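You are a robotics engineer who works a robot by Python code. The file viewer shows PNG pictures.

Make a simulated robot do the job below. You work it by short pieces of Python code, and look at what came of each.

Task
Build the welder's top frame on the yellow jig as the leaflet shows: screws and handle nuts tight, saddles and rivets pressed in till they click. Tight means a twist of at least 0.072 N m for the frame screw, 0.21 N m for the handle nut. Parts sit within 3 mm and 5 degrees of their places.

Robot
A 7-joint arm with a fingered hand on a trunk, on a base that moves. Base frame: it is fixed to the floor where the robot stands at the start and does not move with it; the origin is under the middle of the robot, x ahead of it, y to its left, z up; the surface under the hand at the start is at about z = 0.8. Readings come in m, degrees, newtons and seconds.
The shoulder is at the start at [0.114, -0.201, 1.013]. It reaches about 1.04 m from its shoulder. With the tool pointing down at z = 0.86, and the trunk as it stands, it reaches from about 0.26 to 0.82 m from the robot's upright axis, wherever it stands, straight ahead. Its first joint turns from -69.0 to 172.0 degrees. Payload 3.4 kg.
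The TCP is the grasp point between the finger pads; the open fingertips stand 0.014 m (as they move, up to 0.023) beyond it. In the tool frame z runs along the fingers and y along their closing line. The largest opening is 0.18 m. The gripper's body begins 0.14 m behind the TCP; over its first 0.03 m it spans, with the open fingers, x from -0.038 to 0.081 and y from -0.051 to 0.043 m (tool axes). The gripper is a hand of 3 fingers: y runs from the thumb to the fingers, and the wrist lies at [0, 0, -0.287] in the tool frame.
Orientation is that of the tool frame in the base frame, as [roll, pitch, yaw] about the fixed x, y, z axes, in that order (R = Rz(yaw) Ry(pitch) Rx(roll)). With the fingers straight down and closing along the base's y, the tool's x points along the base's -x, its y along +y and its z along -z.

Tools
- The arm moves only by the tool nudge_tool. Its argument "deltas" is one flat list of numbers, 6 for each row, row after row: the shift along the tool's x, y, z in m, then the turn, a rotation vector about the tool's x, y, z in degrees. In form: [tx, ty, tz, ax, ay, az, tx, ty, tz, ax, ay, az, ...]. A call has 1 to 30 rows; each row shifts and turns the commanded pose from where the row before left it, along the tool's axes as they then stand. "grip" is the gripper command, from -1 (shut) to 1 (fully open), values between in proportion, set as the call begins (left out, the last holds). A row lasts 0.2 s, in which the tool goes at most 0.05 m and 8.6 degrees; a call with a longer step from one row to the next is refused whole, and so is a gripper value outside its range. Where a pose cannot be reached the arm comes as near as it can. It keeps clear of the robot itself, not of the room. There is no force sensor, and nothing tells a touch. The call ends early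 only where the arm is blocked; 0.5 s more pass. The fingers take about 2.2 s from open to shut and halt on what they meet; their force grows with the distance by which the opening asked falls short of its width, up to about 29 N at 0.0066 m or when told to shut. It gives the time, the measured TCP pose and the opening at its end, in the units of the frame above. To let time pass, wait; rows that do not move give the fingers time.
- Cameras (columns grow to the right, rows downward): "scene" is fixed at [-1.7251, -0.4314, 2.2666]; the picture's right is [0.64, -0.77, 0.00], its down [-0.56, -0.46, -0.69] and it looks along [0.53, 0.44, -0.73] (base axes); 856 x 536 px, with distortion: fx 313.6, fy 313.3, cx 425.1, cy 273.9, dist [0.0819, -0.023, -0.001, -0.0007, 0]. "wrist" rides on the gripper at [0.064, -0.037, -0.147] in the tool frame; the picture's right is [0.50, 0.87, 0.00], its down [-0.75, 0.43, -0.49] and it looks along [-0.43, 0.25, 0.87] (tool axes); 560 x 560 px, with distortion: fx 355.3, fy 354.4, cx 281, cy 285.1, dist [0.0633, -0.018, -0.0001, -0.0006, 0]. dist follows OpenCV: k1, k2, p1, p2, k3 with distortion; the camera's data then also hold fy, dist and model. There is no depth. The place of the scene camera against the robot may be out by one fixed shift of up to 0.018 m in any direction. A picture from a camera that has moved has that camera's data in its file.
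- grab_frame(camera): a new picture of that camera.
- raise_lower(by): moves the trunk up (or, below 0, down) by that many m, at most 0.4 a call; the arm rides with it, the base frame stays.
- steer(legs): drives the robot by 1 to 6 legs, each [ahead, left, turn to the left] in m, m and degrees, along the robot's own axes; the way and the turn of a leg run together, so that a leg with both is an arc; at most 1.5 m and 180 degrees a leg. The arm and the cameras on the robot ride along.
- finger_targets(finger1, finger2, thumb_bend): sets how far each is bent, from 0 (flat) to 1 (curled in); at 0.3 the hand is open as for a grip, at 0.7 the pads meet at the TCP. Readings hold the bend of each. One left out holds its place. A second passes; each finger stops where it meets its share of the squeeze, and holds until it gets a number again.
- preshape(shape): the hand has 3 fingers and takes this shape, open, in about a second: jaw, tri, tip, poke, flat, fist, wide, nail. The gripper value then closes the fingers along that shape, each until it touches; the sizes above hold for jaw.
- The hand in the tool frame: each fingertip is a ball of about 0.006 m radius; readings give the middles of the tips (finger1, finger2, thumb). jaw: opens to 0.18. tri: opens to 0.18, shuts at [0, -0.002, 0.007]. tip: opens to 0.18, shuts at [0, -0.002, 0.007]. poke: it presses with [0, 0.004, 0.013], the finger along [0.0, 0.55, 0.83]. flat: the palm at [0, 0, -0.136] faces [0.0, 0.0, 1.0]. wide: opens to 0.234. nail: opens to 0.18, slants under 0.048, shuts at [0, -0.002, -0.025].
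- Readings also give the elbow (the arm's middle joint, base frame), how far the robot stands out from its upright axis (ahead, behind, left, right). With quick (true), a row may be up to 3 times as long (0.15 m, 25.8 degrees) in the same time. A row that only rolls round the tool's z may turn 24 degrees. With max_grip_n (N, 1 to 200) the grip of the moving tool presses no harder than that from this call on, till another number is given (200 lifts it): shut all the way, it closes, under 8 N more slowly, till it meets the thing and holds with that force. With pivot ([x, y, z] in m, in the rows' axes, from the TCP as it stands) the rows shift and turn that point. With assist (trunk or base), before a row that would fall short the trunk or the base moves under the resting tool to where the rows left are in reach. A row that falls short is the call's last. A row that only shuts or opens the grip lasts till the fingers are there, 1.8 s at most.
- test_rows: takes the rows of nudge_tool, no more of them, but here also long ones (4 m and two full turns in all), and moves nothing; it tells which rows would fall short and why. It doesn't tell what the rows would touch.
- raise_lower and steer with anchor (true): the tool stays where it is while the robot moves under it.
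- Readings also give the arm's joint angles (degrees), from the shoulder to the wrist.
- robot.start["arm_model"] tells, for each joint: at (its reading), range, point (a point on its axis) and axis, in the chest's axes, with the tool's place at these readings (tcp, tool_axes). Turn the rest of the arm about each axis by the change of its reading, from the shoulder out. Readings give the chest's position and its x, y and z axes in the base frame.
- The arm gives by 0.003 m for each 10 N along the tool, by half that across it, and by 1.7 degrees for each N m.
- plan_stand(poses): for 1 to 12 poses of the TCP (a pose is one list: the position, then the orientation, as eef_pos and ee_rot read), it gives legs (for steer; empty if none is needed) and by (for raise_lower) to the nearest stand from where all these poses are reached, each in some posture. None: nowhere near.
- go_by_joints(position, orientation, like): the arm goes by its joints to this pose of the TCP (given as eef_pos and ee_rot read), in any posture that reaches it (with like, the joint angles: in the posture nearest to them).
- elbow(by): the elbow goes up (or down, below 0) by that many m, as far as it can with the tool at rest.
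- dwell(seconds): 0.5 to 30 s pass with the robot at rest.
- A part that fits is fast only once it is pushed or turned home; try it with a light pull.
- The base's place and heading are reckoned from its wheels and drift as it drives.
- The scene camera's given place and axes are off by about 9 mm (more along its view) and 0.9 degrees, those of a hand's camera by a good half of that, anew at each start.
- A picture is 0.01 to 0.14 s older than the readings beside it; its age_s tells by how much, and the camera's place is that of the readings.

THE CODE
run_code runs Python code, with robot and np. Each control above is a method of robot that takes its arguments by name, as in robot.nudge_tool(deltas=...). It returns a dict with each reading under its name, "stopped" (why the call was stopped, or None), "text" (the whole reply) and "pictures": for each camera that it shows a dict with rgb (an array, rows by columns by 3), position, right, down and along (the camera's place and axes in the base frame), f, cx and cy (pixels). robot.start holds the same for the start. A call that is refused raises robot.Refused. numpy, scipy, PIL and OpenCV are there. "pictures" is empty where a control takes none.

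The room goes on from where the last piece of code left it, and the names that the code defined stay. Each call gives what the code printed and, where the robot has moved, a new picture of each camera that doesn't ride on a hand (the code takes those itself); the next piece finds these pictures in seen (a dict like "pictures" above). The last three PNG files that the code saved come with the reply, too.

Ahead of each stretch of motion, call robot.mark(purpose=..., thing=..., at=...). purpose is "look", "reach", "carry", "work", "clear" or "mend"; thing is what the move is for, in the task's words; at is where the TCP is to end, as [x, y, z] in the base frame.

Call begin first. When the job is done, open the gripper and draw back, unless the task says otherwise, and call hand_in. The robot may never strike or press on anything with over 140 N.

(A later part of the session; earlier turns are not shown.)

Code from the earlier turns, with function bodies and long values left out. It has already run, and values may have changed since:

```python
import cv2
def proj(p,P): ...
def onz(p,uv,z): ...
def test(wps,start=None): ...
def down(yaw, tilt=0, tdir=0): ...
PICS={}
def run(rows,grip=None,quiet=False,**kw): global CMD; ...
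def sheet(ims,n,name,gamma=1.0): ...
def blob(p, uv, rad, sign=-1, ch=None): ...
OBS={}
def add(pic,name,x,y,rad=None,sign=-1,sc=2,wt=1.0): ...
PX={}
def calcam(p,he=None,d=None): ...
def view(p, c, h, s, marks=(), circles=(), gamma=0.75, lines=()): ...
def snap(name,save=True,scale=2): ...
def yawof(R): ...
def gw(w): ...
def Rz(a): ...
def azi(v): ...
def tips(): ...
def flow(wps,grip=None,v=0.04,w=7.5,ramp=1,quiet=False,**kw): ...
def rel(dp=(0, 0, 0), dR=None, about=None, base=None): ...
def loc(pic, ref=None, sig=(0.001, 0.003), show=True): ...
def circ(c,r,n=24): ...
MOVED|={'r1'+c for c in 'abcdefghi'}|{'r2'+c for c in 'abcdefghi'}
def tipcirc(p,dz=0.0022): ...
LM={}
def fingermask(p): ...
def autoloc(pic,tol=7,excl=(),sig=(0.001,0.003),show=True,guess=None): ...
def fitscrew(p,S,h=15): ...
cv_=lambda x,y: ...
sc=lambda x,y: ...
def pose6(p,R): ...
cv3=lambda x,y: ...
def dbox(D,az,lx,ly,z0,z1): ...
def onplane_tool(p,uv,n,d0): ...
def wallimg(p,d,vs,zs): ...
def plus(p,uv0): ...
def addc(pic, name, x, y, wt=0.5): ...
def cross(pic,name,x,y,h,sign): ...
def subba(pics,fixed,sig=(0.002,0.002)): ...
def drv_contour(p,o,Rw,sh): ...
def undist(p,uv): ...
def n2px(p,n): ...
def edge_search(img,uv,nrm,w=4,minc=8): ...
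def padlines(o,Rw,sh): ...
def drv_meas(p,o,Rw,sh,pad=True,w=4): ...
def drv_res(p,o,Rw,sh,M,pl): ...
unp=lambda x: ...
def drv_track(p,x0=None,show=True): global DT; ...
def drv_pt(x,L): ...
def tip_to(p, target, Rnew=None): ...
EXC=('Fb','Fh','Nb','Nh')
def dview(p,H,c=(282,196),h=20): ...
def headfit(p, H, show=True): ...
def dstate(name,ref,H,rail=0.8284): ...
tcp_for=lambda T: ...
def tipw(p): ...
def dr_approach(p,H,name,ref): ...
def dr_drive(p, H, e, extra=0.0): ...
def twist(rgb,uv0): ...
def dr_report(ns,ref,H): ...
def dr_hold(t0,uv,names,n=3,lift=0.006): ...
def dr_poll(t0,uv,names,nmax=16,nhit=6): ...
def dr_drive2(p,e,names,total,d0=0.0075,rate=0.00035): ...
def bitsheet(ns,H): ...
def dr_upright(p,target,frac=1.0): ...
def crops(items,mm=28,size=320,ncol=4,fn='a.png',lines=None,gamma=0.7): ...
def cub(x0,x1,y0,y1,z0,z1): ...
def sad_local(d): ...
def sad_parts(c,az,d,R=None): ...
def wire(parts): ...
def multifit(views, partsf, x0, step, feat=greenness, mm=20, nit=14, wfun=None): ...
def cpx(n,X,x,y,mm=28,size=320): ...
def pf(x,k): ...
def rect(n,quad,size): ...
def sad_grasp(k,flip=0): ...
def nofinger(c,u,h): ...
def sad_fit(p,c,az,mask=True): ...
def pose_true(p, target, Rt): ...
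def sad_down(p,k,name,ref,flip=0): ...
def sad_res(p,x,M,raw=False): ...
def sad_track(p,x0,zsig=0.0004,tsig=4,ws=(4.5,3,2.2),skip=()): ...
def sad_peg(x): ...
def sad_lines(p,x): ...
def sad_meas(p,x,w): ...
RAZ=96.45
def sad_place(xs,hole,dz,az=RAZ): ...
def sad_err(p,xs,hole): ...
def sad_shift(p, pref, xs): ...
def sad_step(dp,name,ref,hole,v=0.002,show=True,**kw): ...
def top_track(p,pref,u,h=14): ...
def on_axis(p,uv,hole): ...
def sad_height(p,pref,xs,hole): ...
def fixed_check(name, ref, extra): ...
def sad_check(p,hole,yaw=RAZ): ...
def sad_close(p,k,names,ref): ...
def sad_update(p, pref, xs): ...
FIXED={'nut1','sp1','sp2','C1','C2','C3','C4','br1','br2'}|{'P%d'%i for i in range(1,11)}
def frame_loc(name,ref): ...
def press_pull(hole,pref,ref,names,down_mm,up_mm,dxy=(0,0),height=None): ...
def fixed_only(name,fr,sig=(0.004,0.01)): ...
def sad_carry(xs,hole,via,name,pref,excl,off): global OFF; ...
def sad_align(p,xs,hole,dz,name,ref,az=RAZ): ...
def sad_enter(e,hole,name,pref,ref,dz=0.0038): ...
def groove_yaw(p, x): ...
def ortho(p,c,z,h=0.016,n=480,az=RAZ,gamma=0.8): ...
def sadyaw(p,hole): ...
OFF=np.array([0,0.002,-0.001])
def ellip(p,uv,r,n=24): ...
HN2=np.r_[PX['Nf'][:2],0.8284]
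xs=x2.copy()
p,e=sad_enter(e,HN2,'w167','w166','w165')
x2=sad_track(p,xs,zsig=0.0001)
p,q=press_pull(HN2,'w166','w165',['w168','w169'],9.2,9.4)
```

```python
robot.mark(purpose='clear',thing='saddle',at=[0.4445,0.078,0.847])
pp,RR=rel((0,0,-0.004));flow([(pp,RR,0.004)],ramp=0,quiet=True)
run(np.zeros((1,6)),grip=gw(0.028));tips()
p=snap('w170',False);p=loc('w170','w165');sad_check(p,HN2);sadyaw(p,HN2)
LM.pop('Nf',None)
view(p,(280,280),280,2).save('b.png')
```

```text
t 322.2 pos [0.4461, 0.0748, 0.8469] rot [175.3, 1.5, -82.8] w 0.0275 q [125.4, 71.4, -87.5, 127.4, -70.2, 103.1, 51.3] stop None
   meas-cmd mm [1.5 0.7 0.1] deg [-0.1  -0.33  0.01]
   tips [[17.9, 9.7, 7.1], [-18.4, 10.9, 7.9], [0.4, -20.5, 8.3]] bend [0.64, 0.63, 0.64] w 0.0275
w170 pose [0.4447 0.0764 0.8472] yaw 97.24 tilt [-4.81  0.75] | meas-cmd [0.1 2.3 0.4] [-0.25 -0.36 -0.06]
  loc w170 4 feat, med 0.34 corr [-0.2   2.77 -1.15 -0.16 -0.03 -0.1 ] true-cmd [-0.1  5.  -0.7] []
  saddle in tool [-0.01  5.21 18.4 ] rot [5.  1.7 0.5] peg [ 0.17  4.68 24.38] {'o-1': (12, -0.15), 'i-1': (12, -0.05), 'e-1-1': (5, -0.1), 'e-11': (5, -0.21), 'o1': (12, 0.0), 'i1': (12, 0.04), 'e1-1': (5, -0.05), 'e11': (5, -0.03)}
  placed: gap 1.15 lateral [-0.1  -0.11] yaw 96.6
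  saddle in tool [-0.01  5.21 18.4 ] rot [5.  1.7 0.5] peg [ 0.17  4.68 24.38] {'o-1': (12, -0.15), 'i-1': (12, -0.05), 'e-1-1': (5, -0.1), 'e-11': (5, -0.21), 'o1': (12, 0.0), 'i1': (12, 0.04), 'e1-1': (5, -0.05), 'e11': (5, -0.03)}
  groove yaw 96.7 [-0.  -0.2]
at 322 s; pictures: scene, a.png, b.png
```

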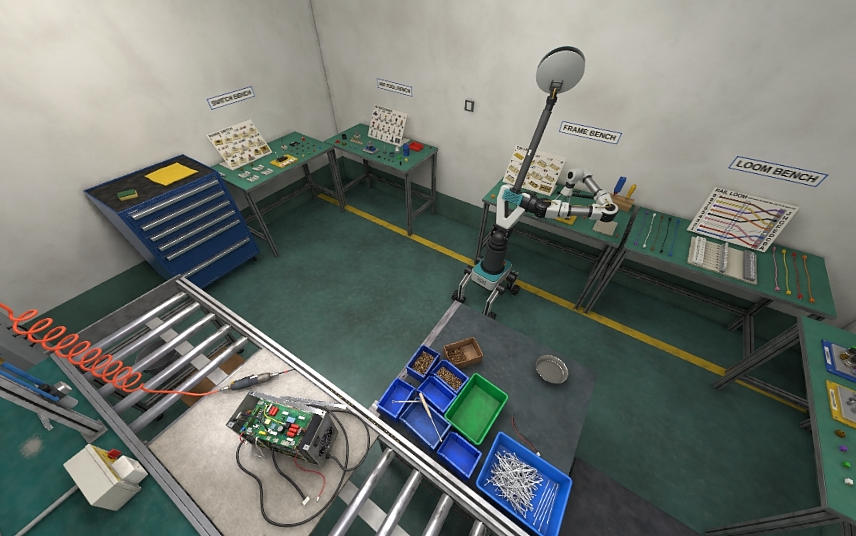

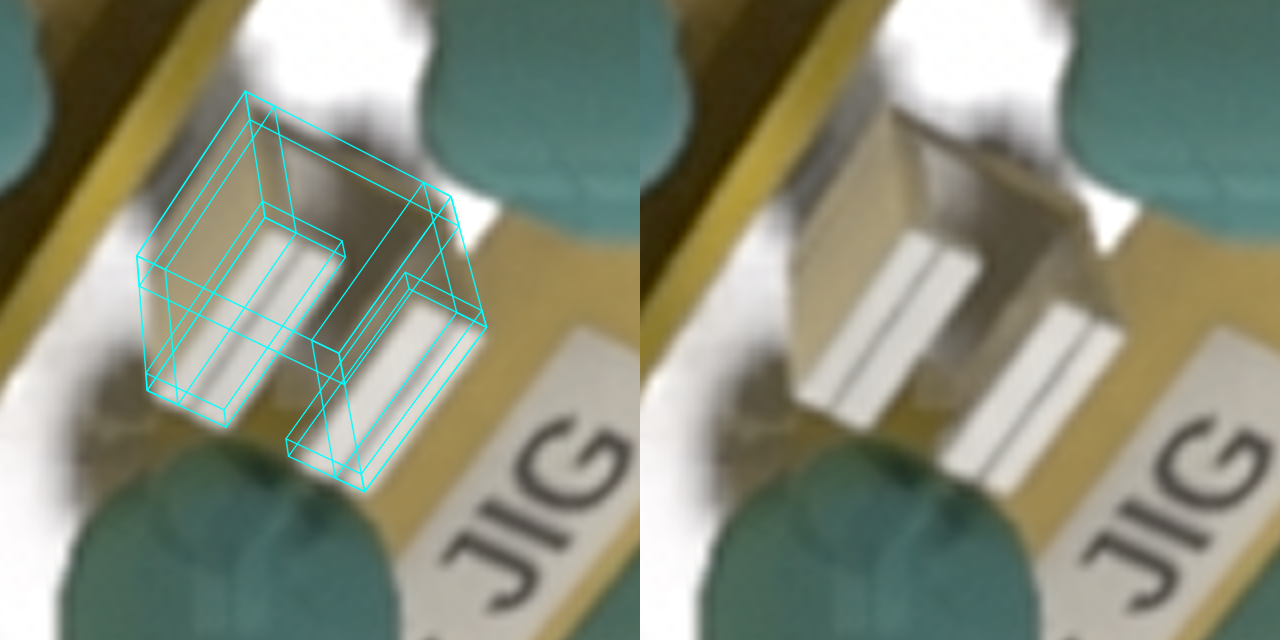

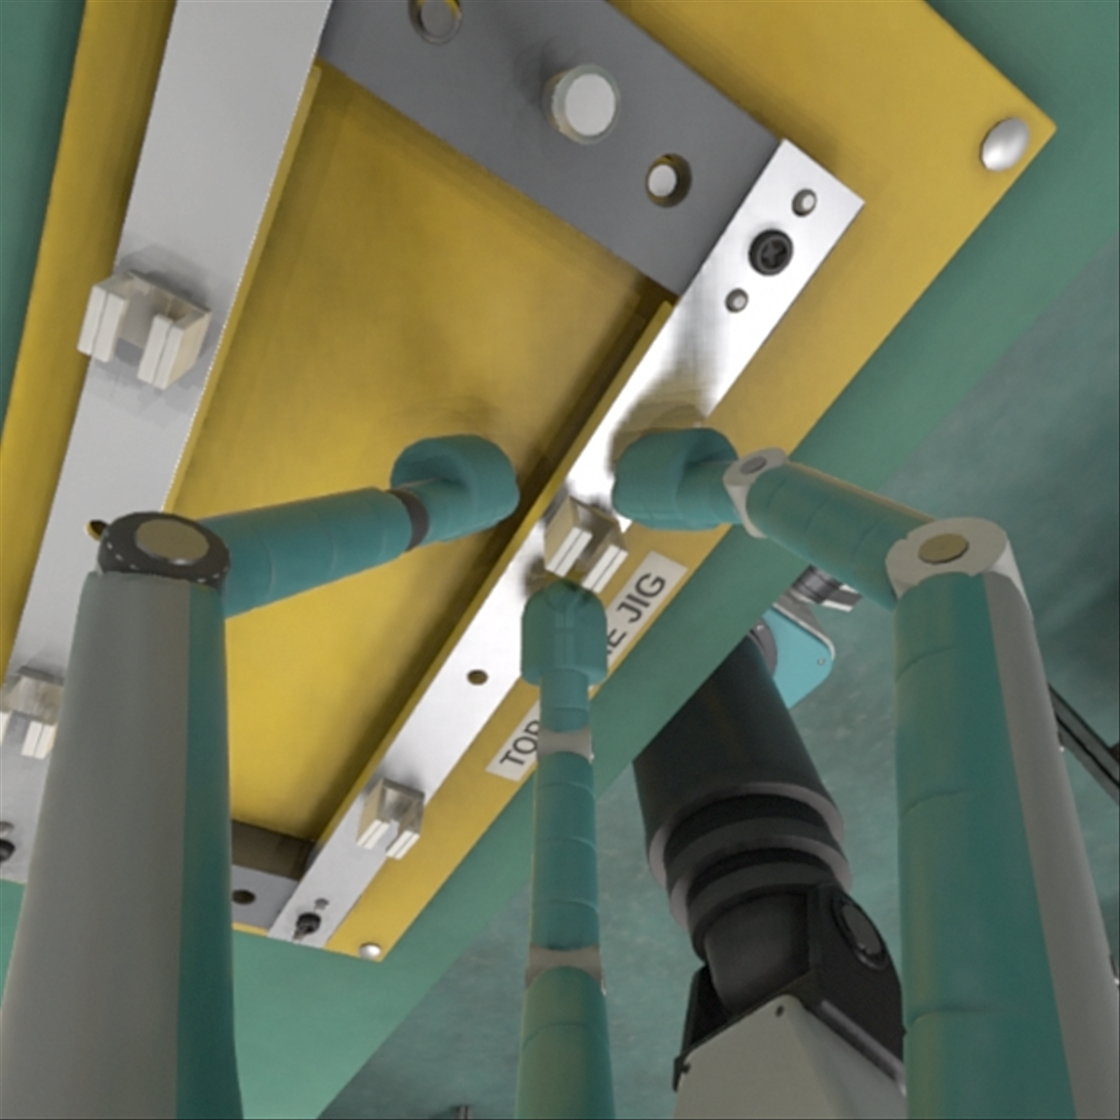

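```python
def best_views(P,n=8,margin=30,mask=True):
    out=[]
    for k,p in PICS.items():
        if 'rgb' not in p or p['rgb'].shape[0]!=560: continue
        try: c=p.get('cal') or calcam(p)
        except Exception: continue
        u=proj(c,P)[0]
        if margin<u[0]<560-margin and margin<u[1]<560-margin:
            if mask and 'tips' in p and fingermask(p)[int(u[1]),int(u[0])]: continue
            out.append((round(float(np.linalg.norm(np.array(P)-c['position'])),3),k,np.round(u).astype(int).tolist(),'cal' in p))
    return sorted(out)[:n]
print(best_views([0.72,0.45,0.95]))
print(best_views([0.7233,-0.1848,0.8075],14))
print(best_views(PX['v1'],10),PX['v1'])
print(best_views([0.474,-0.345,0.815],10))
import os;print([f for f in os.listdir('.') if not f.startswith('w')][:80])
```

```text
[(0.33, 'w3', [160, 419], True), (0.365, 'w2', [305, 297], True), (0.48, 'w1', [415, 439], True)]
[(0.237, 'w127', [365, 368], True), (0.237, 'w128', [365, 368], True), (0.252, 'w126', [363, 343], True), (0.266, 'w129', [317, 314], False), (0.287, 'w137', [431, 378], True), (0.334, 'w124', [430, 285], True), (0.339, 'w84', [409, 264], True), (0.378, 'w65', [145, 528], True), (0.378, 'w67', [146, 528], True), (0.39, 'w64', [153, 492], True), (0.41, 'w83', [348, 42], True), (0.414, 'w82', [214, 140], True), (0.507, 'w0', [174, 293], True)]
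[(0.158, 'w151', [222, 88], True), (0.158, 'w152', [222, 88], True), (0.159, 'w150', [226, 89], True), (0.16, 'w50', [171, 162], True), (0.16, 'w51', [171, 162], True), (0.16, 'w52', [171, 162], True), (0.173, 'w153', [221, 87], False), (0.181, 'w49', [182, 153], True), (0.182, 'w149', [226, 89], True), (0.192, 'w55', [459, 77], True)] [ 0.539  -0.0937  0.8209]
[]
['now.json', '.link', 's0.png', 't0.png', '.new', 'a.png', '.mark', 'c.png', '.shown', 'l0.png', 'printed.txt', 'pics', 't1.png', 'b.png']
at 322 s; pictures: none, as the robot has not moved
```

```python
c=PICS['w2']['cal'];view(c,(305,297),200,3,gamma=1).save('a.png')
P=np.array([0.7233,-0.1848,0.8075])
sheet([view(PICS[k]['cal'],tuple(proj(PICS[k]['cal'],P)[0]),150,2,gamma=0.8) for k in ('w127','w137','w124','w84')],2,'b.png')
sheet([view(PICS[k]['cal'],tuple(proj(PICS[k]['cal'],PX['v1'])[0]),40,7,gamma=0.8) for k in ('w151','w50','w55','w147')],2,'c.png')
```

```text
at 322 s; pictures: a.png, b.png, c.png
```

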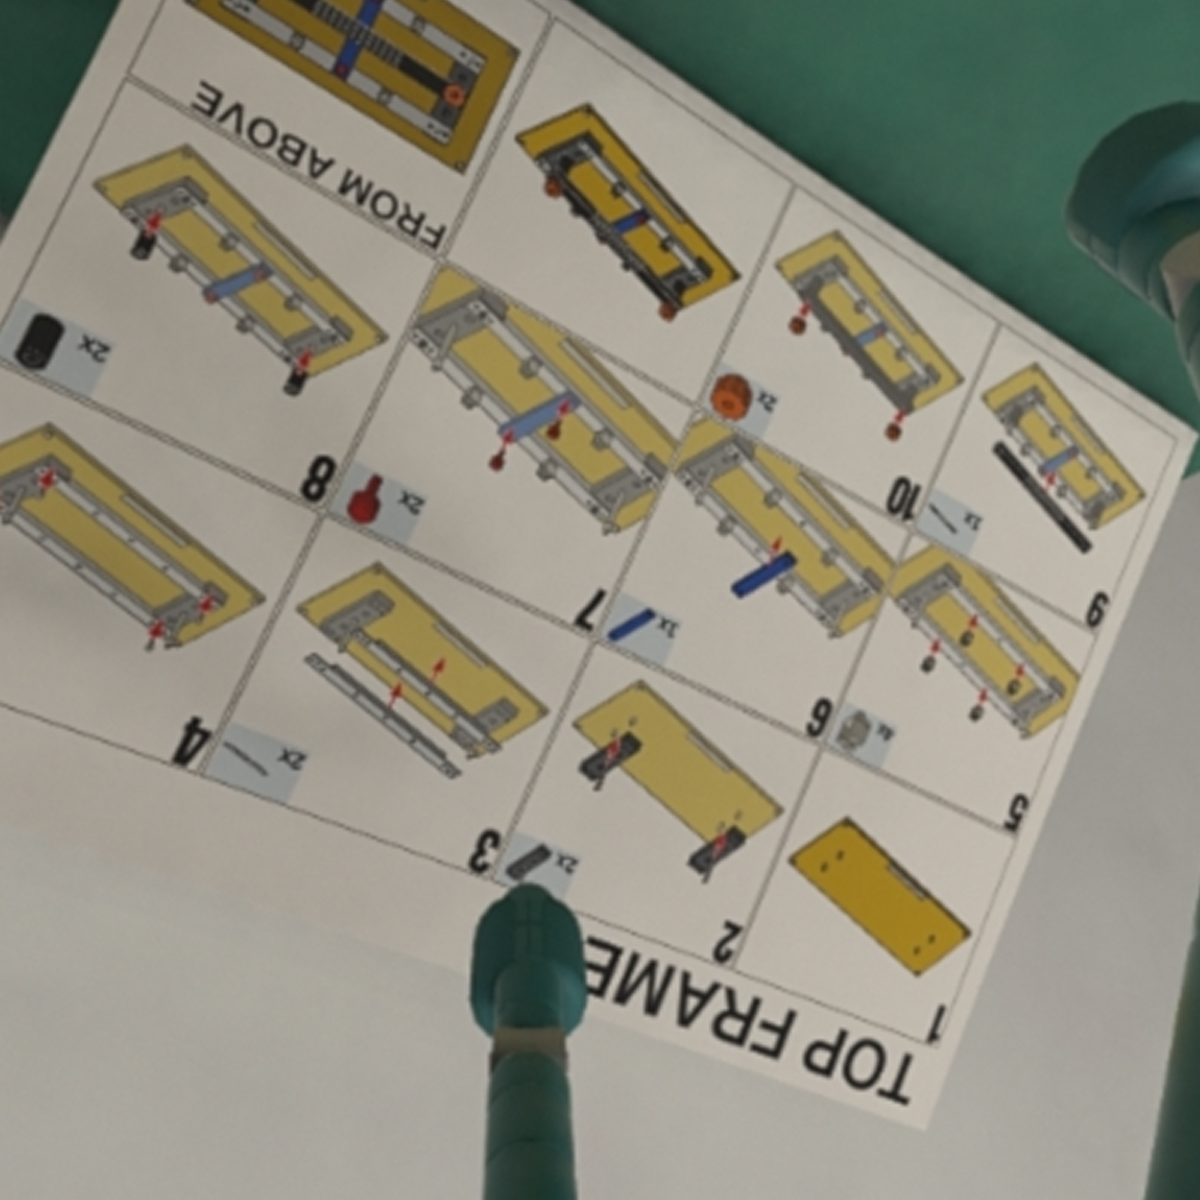

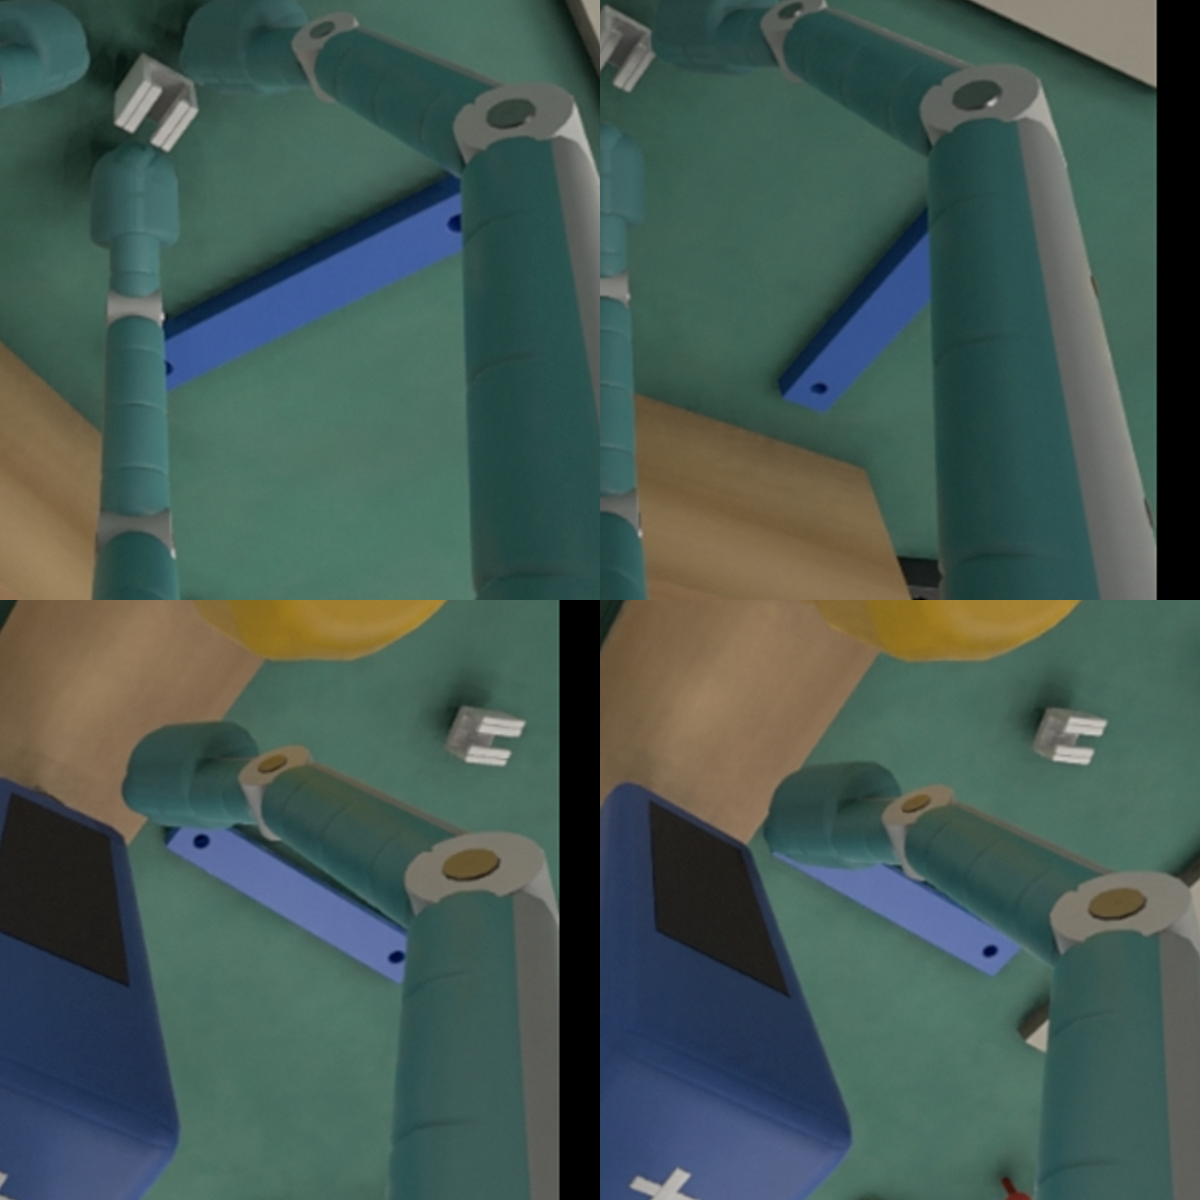

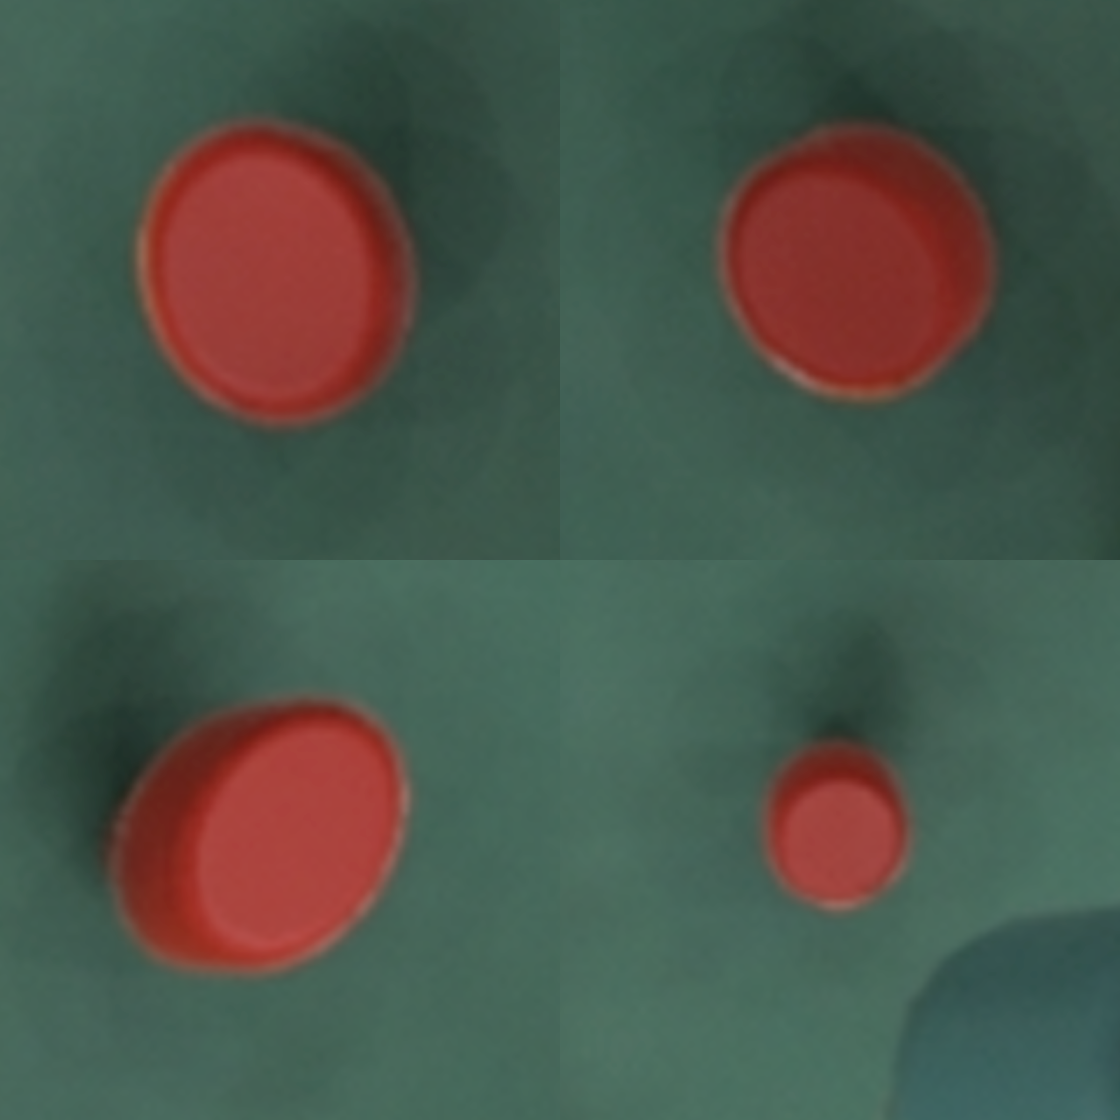

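```python
def blueness(I):
    I=I+1.0;return np.clip((I[...,2]-I[...,1])/(I[...,2]+I[...,1])*5+0.3,0,1)
def br_parts(x,k=None,R=None):
    cx,cy,az,L,W,zt,zb=x;return [cub(-L/2,L/2,-W/2,W/2,zb,zt)@Rz(az).T+[cx,cy,0]]
V=[(PICS[k]['cal'],k) for k in ('w127','w137','w126','w124','w65','w64','w82')]
xb,rms=multifit(V,br_parts,[0.7233,-0.1848,6.6,0.122,0.019,0.8075,0.800],[2e-4,2e-4,0.2,3e-4,2e-4,3e-4,3e-4],feat=blueness,mm=70,wfun=nofinger)
print(np.round(xb,4),rms)
P=np.array([0.7233,-0.1848,0.8075])
sheet([view(c,tuple(proj(c,P)[0]),100,3,gamma=0.8,lines=wire(br_parts(xb))+[circ(PX['br1'],0.003),circ(PX['br2'],0.003)]) for c,k in V[:6]],3,'a.png')
print({k:np.round(PX[k],4) for k in ('Bp','Yp','K1','K2','K4','KA','bc1','bc2','rkh','br1','br2','Fe','Ne')})
```

```text
[ 0.7236 -0.185   6.7455  0.1268  0.0216  0.8069  0.7991] 0.5736037918985119
{'Bp': array([ 0.85  , -0.1678,  1.0249]), 'Yp': array([ 0.8621, -0.2547,  0.9951]), 'K1': array([ 0.8328, -0.3076,  0.8697]), 'K2': array([ 0.9009, -0.2985,  0.8707]), 'K4': array([ 0.88  , -0.1114,  0.8684]), 'KA': array([ 0.8328, -0.3076,  0.8   ]), 'bc1': array([ 0.7863, -0.1869,  0.8072]), 'bc2': array([ 0.7841, -0.1692,  0.8102]), 'rkh': array([ 0.8518, -0.1677,  0.87  ]), 'br1': array([ 0.6718, -0.1908,  0.8075]), 'br2': array([ 0.7748, -0.1788,  0.8076]), 'Fe': array([0.5355, 0.1497, 0.8285]), 'Ne': array([0.4317, 0.138 , 0.8285])}
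at 322 s; pictures: a.png
```

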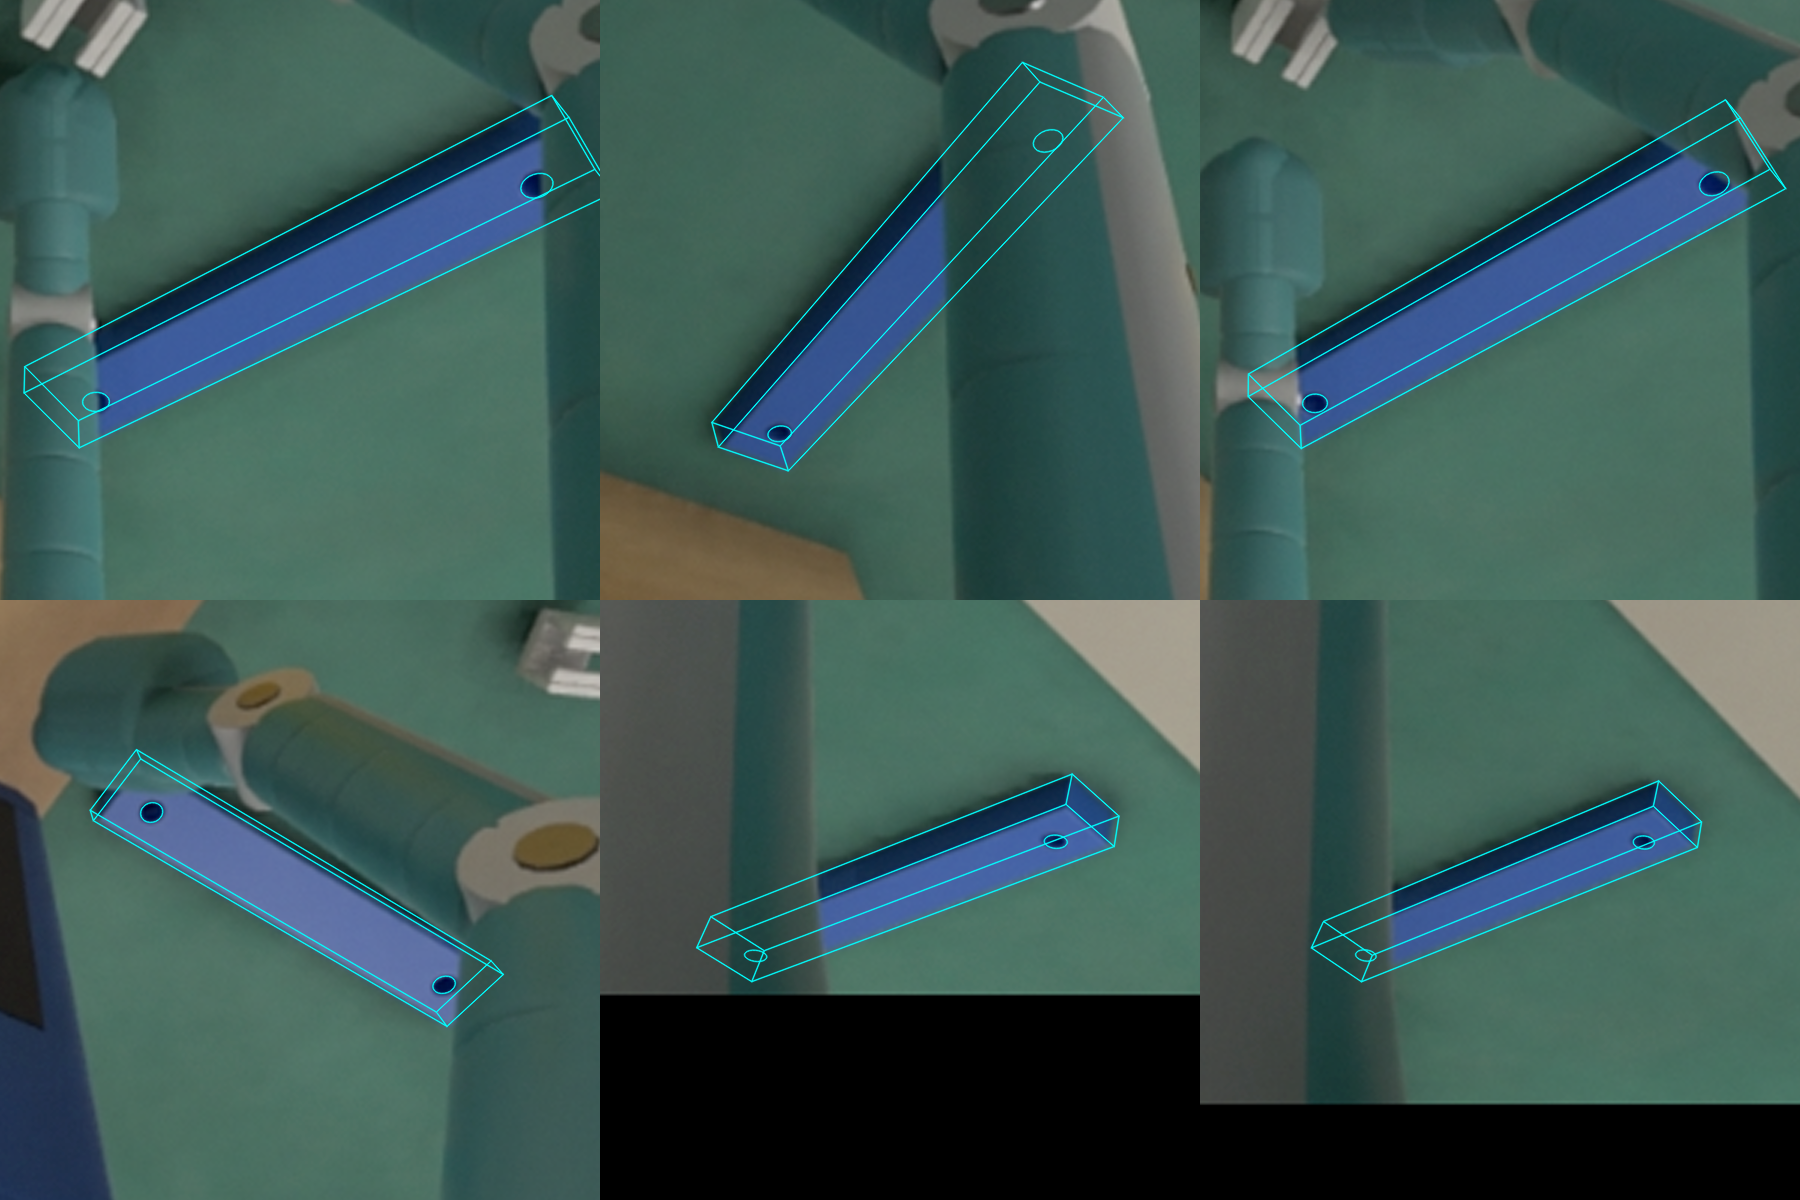

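```python
for k in ('w126','w127','w137','w147','w149','w151'):
    c=PICS[k]['cal'];print(k,np.round(c['pose'][0],4),np.round((c['pose'][0]-PICS[k]['cmd'][0])*1000,1),'yaw %.1f'%yawof(c['pose'][1]))
BC=(PX['br1']+PX['br2'])/2;BAZ=6.7;Rb=down(BAZ);Gb=np.r_[(BC-Rb@[0,-0.0063,0])[:2],0.8145];print(Gb)
p0,R0=rel((0,0,0.028))
wps=[(p0,R0,0.018),(np.array([0.50,0.06,0.925]),down(82),0.048),(np.array([0.65,-0.11,0.90]),down(30),0.048),(Gb+[-0.01,0.01,0.05],down(10),0.048),(Gb+[0,0,0.024],Rb,0.025)]
test([(w[0]-OFF,w[1]) for w in wps]+[(Gb-OFF,Rb)])
```

```text
w126 [ 0.7335 -0.2757  0.8471] [ 0.2  1.5 -0.6] yaw 29.1
w127 [ 0.7329 -0.2762  0.825 ] [ 0.8  1.2 -0.1] yaw 31.1
w137 [ 0.69   -0.3306  0.846 ] [ 0.1  2.  -2.8] yaw 1.2
w147 [ 0.5342 -0.08    0.9056] [ 1.   0.9 -0.5] yaw 134.9
w149 [ 0.4602 -0.1159  0.8478] [-0.1  1.6 -1.2] yaw 147.8
w151 [ 0.4604 -0.1162  0.8242] [-0.4  2.7 -0.4] yaw 149.4
[ 0.7225 -0.1785  0.8145]
every row is in reach
fingertips at the last pose, as now bent (base frame): [[0.704, -0.174, 0.809], [0.74, -0.169, 0.808], [0.725, -0.202, 0.808]]
at 322 s; pictures: scene
```

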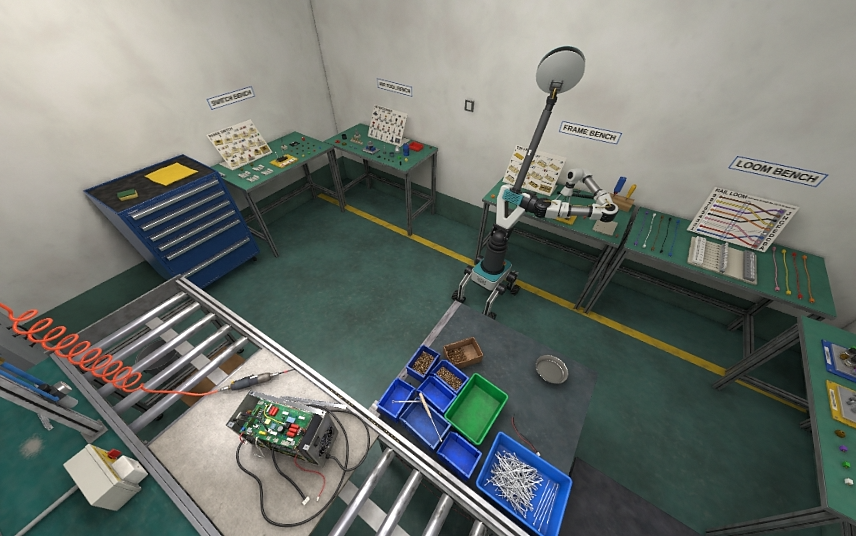

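```python
robot.mark(purpose='reach',thing='brace',at=[float(x) for x in Gb])
p0,R0=rel((0,0,0.028));d0=p0-OFF;OFF=np.array([0.0003,0.0015,-0.001])
wps[0]=(d0+OFF,R0,0.018)
flow(wps,grip=gw(0.042),v=0.048,w=8,ramp=1);tips()
p=snap('w171',False);p=autoloc('w171',tol=10,excl=EXC,sig=(0.004,0.008))
view(p,(280,280),280,2,lines=wire(br_parts(xb))+[circ(PX['br1'],0.003),circ(PX['br2'],0.003)],circles=tipcirc(p)).save('b.png')
```

```text
t 325.7 pos [0.7225, -0.1804, 0.8404] rot [-179.9, 0.0, -173.4] w 0.0404 q [122.4, 61.4, -92.2, 60.8, -89.6, 101.5, 82.6] stop None
   meas-cmd mm [ 0.3 -0.4  0.9] deg [-0.1  -0.01 -0.1 ]
   tips [[23.7, 13.5, 8.0], [-24.0, 13.9, 8.0], [0.3, -27.4, 8.2]] bend [0.61, 0.61, 0.61] w 0.0404
w171 pose [ 0.7222 -0.1794  0.8412] yaw 6.59 tilt [ 0.03 -0.32] | meas-cmd [-0.1  0.7  1.7] [-0.32 -0.03 -0.11]
  loc w171 2 feat, med 0.01 corr [ 0.89  2.17 -1.39  0.01  0.03 -0.04] true-cmd [0.8 2.9 0.3] []
    ['br1', 'br2']
at 326 s; pictures: scene, b.png
```

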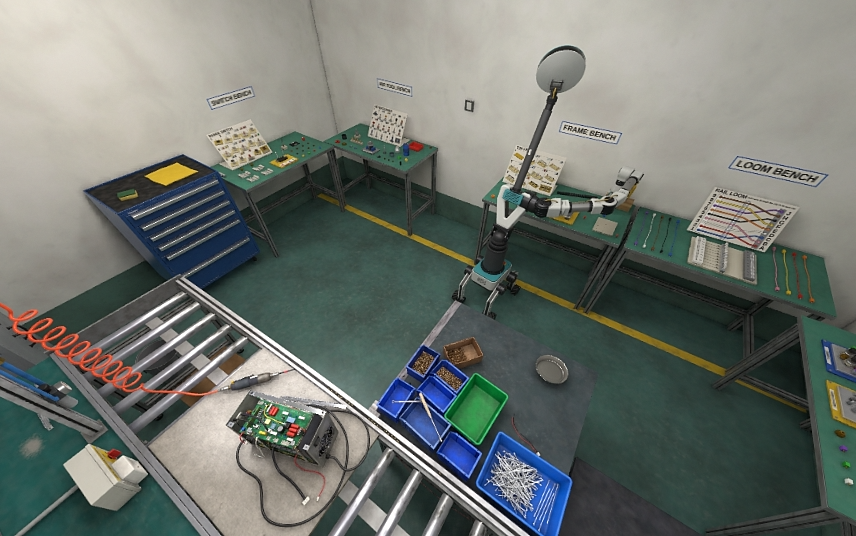

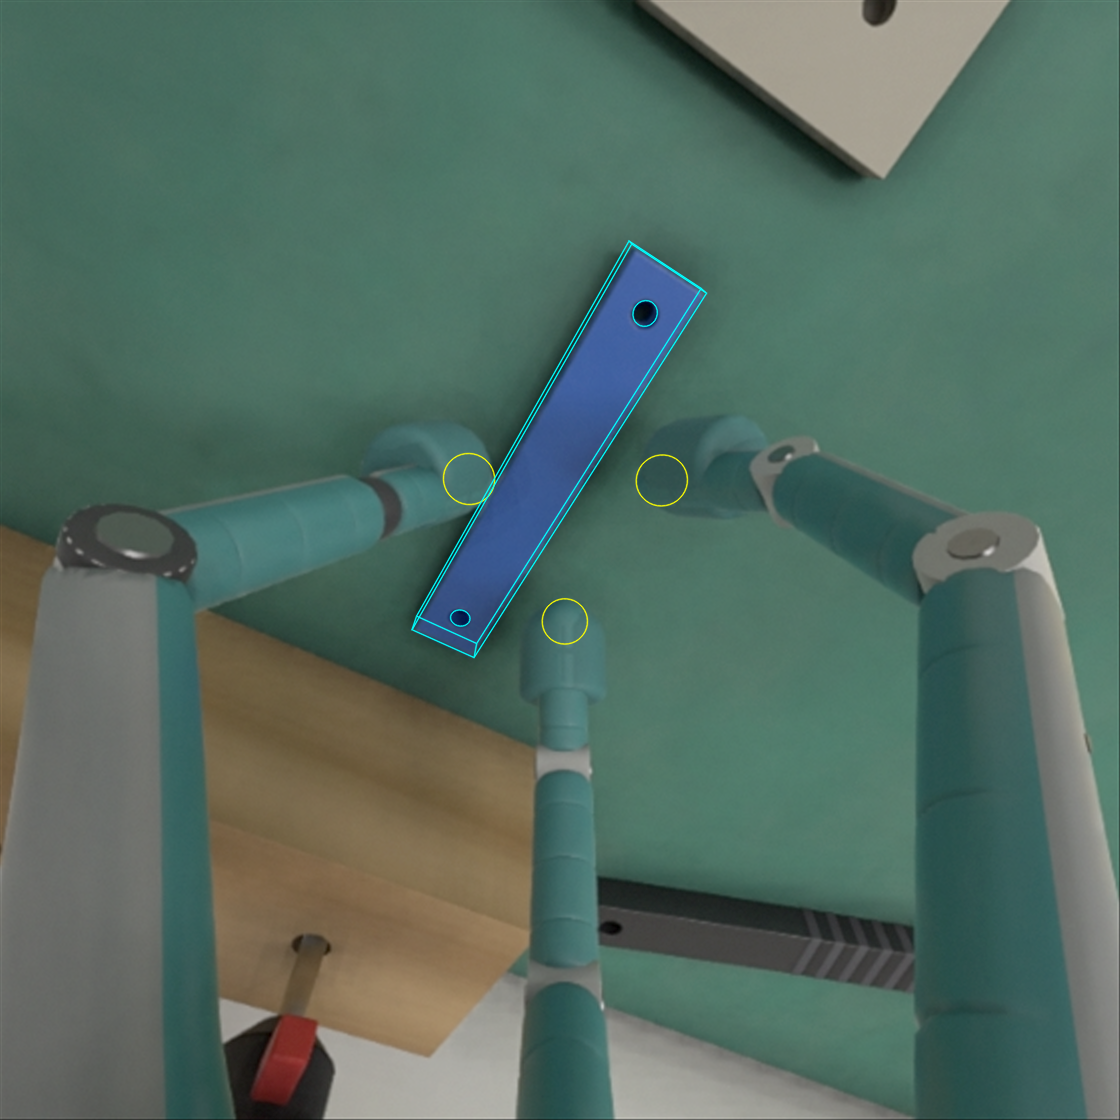

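```python
for n in ('Q1','Q2','rkh','K4','hd2','P1','P2','P3','P4','P5','P6','P7','P8','P9','P10'): 
    u=proj(p,PX[n])[0]*2
    if -50<u[0]<1200 and -50<u[1]<1200: print(n,np.round(u),np.round(PX[n],4))
```

```text
Q2 [884. 174.] [ 0.6183 -0.1671  0.8085]
rkh [311. 951.] [ 0.8518 -0.1677  0.87  ]
K4 [ 432. 1057.] [ 0.88   -0.1114  0.8684]
hd2 [611. 928.] [ 0.8594 -0.0517  0.813 ]
P10 [879.   2.] [ 0.5995 -0.1911  0.8079]
at 326 s; pictures: none, as the robot has not moved
```

```python
addc('w171','Q2',884,178,wt=0.7);addc('w171','K4',430,1056,wt=0.3);add('w171','hd2',610,928,rad=4.5,wt=0.3);add('w171','rkh',311,945,wt=0.15)
p=loc('w171',None,(0.004,0.006));print(p['pose'][0])
for n in ('br1','br2'): print(n,onz(p,OBS[('w171',n)][0],0.8075),onz(p,OBS[('w171',n)][0],0.808))
print(np.linalg.norm(onz(p,OBS[('w171','br1')][0],0.8075)-onz(p,OBS[('w171','br2')][0],0.8075)))
for k in ('w62','w63','w64','w65','w66','w67','w68','w69','w70','w71','w72'):
    pass
# heights at which the rails were gripped
for k,pp_ in PICS.items():
    if 'cal' in pp_ and pp_['cal']['pose'][0][2]<0.8175: print(k,np.round(pp_['cal']['pose'][0],4),np.round(pp_['pose'][0],4),np.round(pp_['cmd'][0],4) if 'cmd' in pp_ else None,np.round(pp_['tips'][:,2]*1000,1) if 'tips' in pp_ else None)
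```

```text
loc w171 6 feat, med 0.89 corr [ 0.6   2.   -0.49 -0.15  0.18  0.19] true-cmd [0.5 2.7 1.2] [('hd2', 1.0), ('rkh', 2.2)]
[ 0.7228 -0.1774  0.8407]
br1 [[ 0.6715 -0.1911  0.8075]] [[ 0.6715 -0.1912  0.808 ]]
br2 [[ 0.7749 -0.1786  0.8075]] [[ 0.7746 -0.1787  0.808 ]]
0.1041783657543209
w6 [0.5949 0.2839 0.8164] [0.5955 0.2827 0.816 ] [0.5968 0.28   0.8151] [7.3 7.1 8.4]
w28 [0.6561 0.0402 0.8143] [0.657  0.0409 0.8144] [0.6592 0.0368 0.8127] [7.4 7.1 6.9]
at 326 s; pictures: none, as the robot has not moved
```

```python
b1=onz(p,OBS[('w171','br1')][0],0.8075)[0];b2=onz(p,OBS[('w171','br2')][0],0.8075)[0];PX['br1']=b1;PX['br2']=b2
BC=(b1+b2)/2;BAZ=azi(b2-b1);Rb=down(BAZ);Gb=np.r_[(BC-Rb@[0,-0.0063,0])[:2],0.8150];print(Gb,BAZ)
pp,RR=pose_true(p,Gb,Rb);flow([(pp+[0,0,0.008],RR,0.012),(pp,RR,0.004)],ramp=0);tips()
p=snap('w172',False);p=loc('w172','w171',(0.003,0.004));a,R=p['pose'];print(a,'in tool',np.round(R.T@(BC-a)*1000,2))
xb=np.array([BC[0],BC[1],BAZ,0.125,0.020,0.8075,0.7995])
view(p,(280,250),170,3,lines=wire(br_parts(xb))+[circ(PX['br1'],0.003),circ(PX['br2'],0.003)],circles=tipcirc(p)).save('b.png')
```

```text
[ 0.7225 -0.1786  0.815 ] 6.880708541205356
t 326.7 pos [0.7216, -0.1803, 0.8159] rot [-179.8, 0.0, -173.3] w 0.0406 q [123.5, 62.4, -96.8, 62.4, -87.4, 98.1, 83.1] stop None
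   meas-cmd mm [-0.4  1.   2.1] deg [-0.2  -0.02 -0.09]
   tips [[23.7, 13.5, 8.0], [-24.0, 13.9, 8.0], [0.3, -27.4, 8.2]] bend [0.61, 0.61, 0.61] w 0.0406
w172 pose [ 0.7221 -0.1805  0.8158] yaw 6.57 tilt [ 0.04 -0.41] | meas-cmd [0.2 0.8 2. ] [-0.41 -0.05 -0.22]
  loc w172 5 feat, med 0.16 corr [ 0.85  2.58 -0.61 -0.1  -0.    0.21] true-cmd [1.  3.4 1.4] []
[ 0.723  -0.1779  0.8152] in tool [ 0.54 -6.86  7.8 ]
at 327 s; pictures: scene, b.png
```

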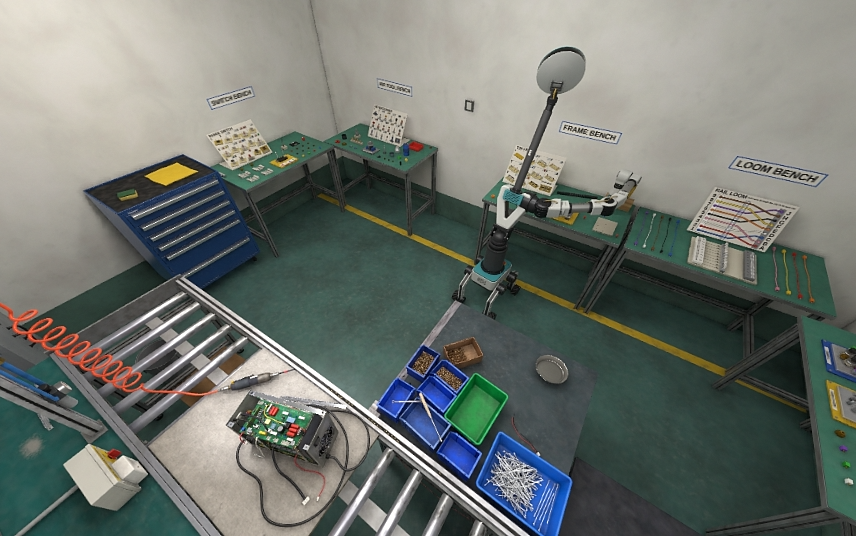

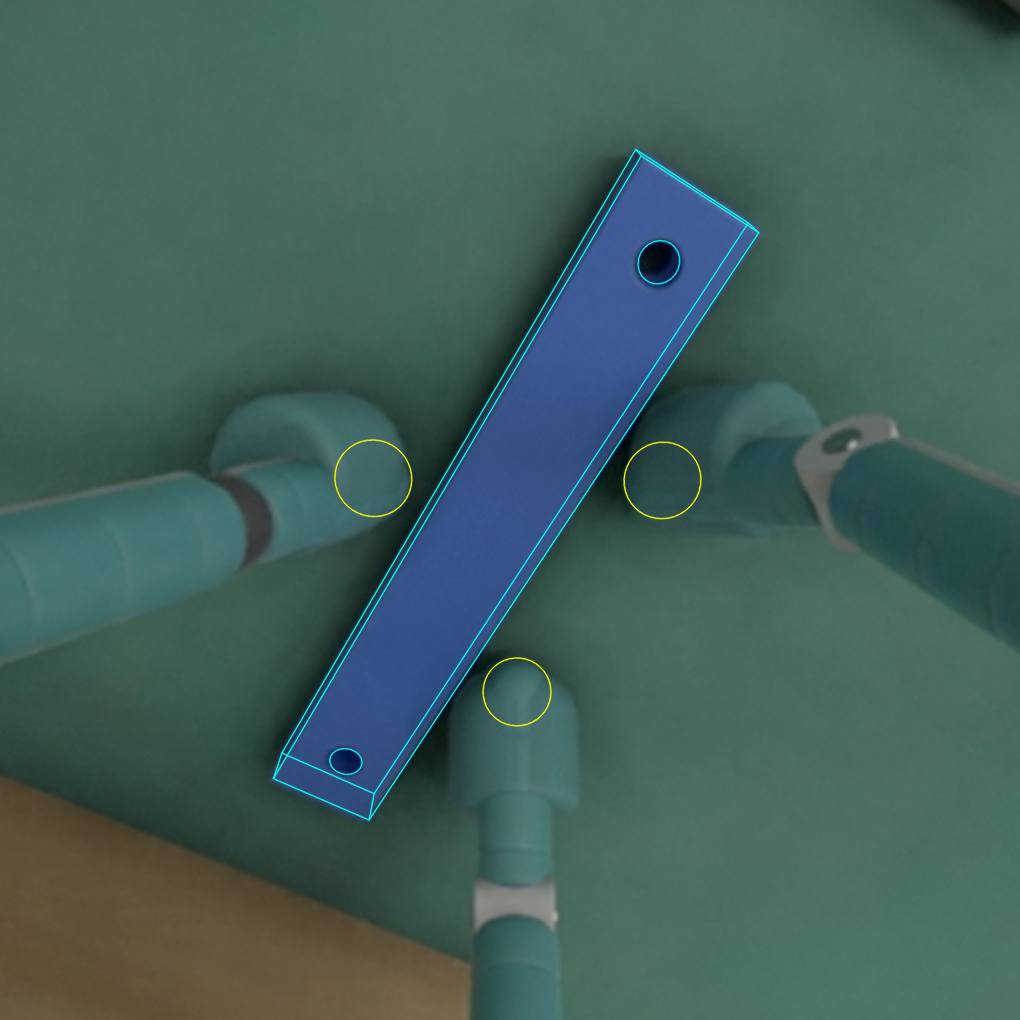

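```python
pp,RR=rel((0,-0.0003,-0.0016));flow([(pp,RR,0.002)],ramp=0)
run(np.zeros((1,6)),grip=gw(0.016),max_grip_n=6);tips()
p=snap('w173',False)
MOVED.update({'br1','br2'});FIXED.discard('br1');FIXED.discard('br2');p=loc('w173','w171',(0.003,0.004));a,R=p['pose'];print(a)
def br_holes(p,guess,r=0.003):
    out=[]
    for G_ in guess:
        uv=proj(p,G_)[0];rp=np.sqrt(abs(cv2.contourArea(proj(p,circ(G_,r)).astype(np.float32)))/np.pi);c,rr=blob(p,uv,rp,-1,[0,0,1.0]);out.append(c)
    return out
uv=br_holes(p,[b1,b2]);print([np.round((onz(p,u,0.8075)[0]-b)*1000,2) for u,b in zip(uv,(b1,b2))])
view(p,(280,250),170,3,lines=wire(br_parts(xb))+[circ(PX['br1'],0.003),circ(PX['br2'],0.003)],circles=tipcirc(p)).save('b.png')
```

```text
t 327.1 pos [0.7239, -0.1804, 0.8151] rot [-179.9, 0.0, -173.3] w 0.0419 q [123.3, 62.4, -96.7, 62.3, -87.4, 97.9, 82.9] stop None
   meas-cmd mm [1.9 1.2 2.9] deg [-0.1  -0.01 -0.09]
t 327.9 pos [0.7234, -0.1803, 0.8147] rot [-180.0, -0.1, -173.3] w 0.029 q [123.3, 62.2, -96.8, 61.9, -87.3, 98.1, 82.7] stop None
   meas-cmd mm [1.4 1.3 2.5] deg [-0.01  0.1  -0.09]
   tips [[19.5, 12.1, 6.7], [-16.1, 11.3, 6.0], [-0.5, -17.9, 6.7]] bend [0.63, 0.64, 0.64] w 0.029
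w173 pose [ 0.7221 -0.1796  0.8136] yaw 6.69 tilt [-0.2  -0.32] | meas-cmd [0.1 2.  1.4] [-0.32  0.2  -0.1 ]
  loc w173 2 feat, med 0.23 corr [ 0.21  1.58  0.85 -0.02 -0.04  0.09] true-cmd [0.3 3.6 2.2] []
[ 0.7223 -0.178   0.8144]
[array([-0.73,  4.68,  0.  ]), array([-0.23,  1.  ,  0.  ])]
at 328 s; pictures: scene, b.png
```

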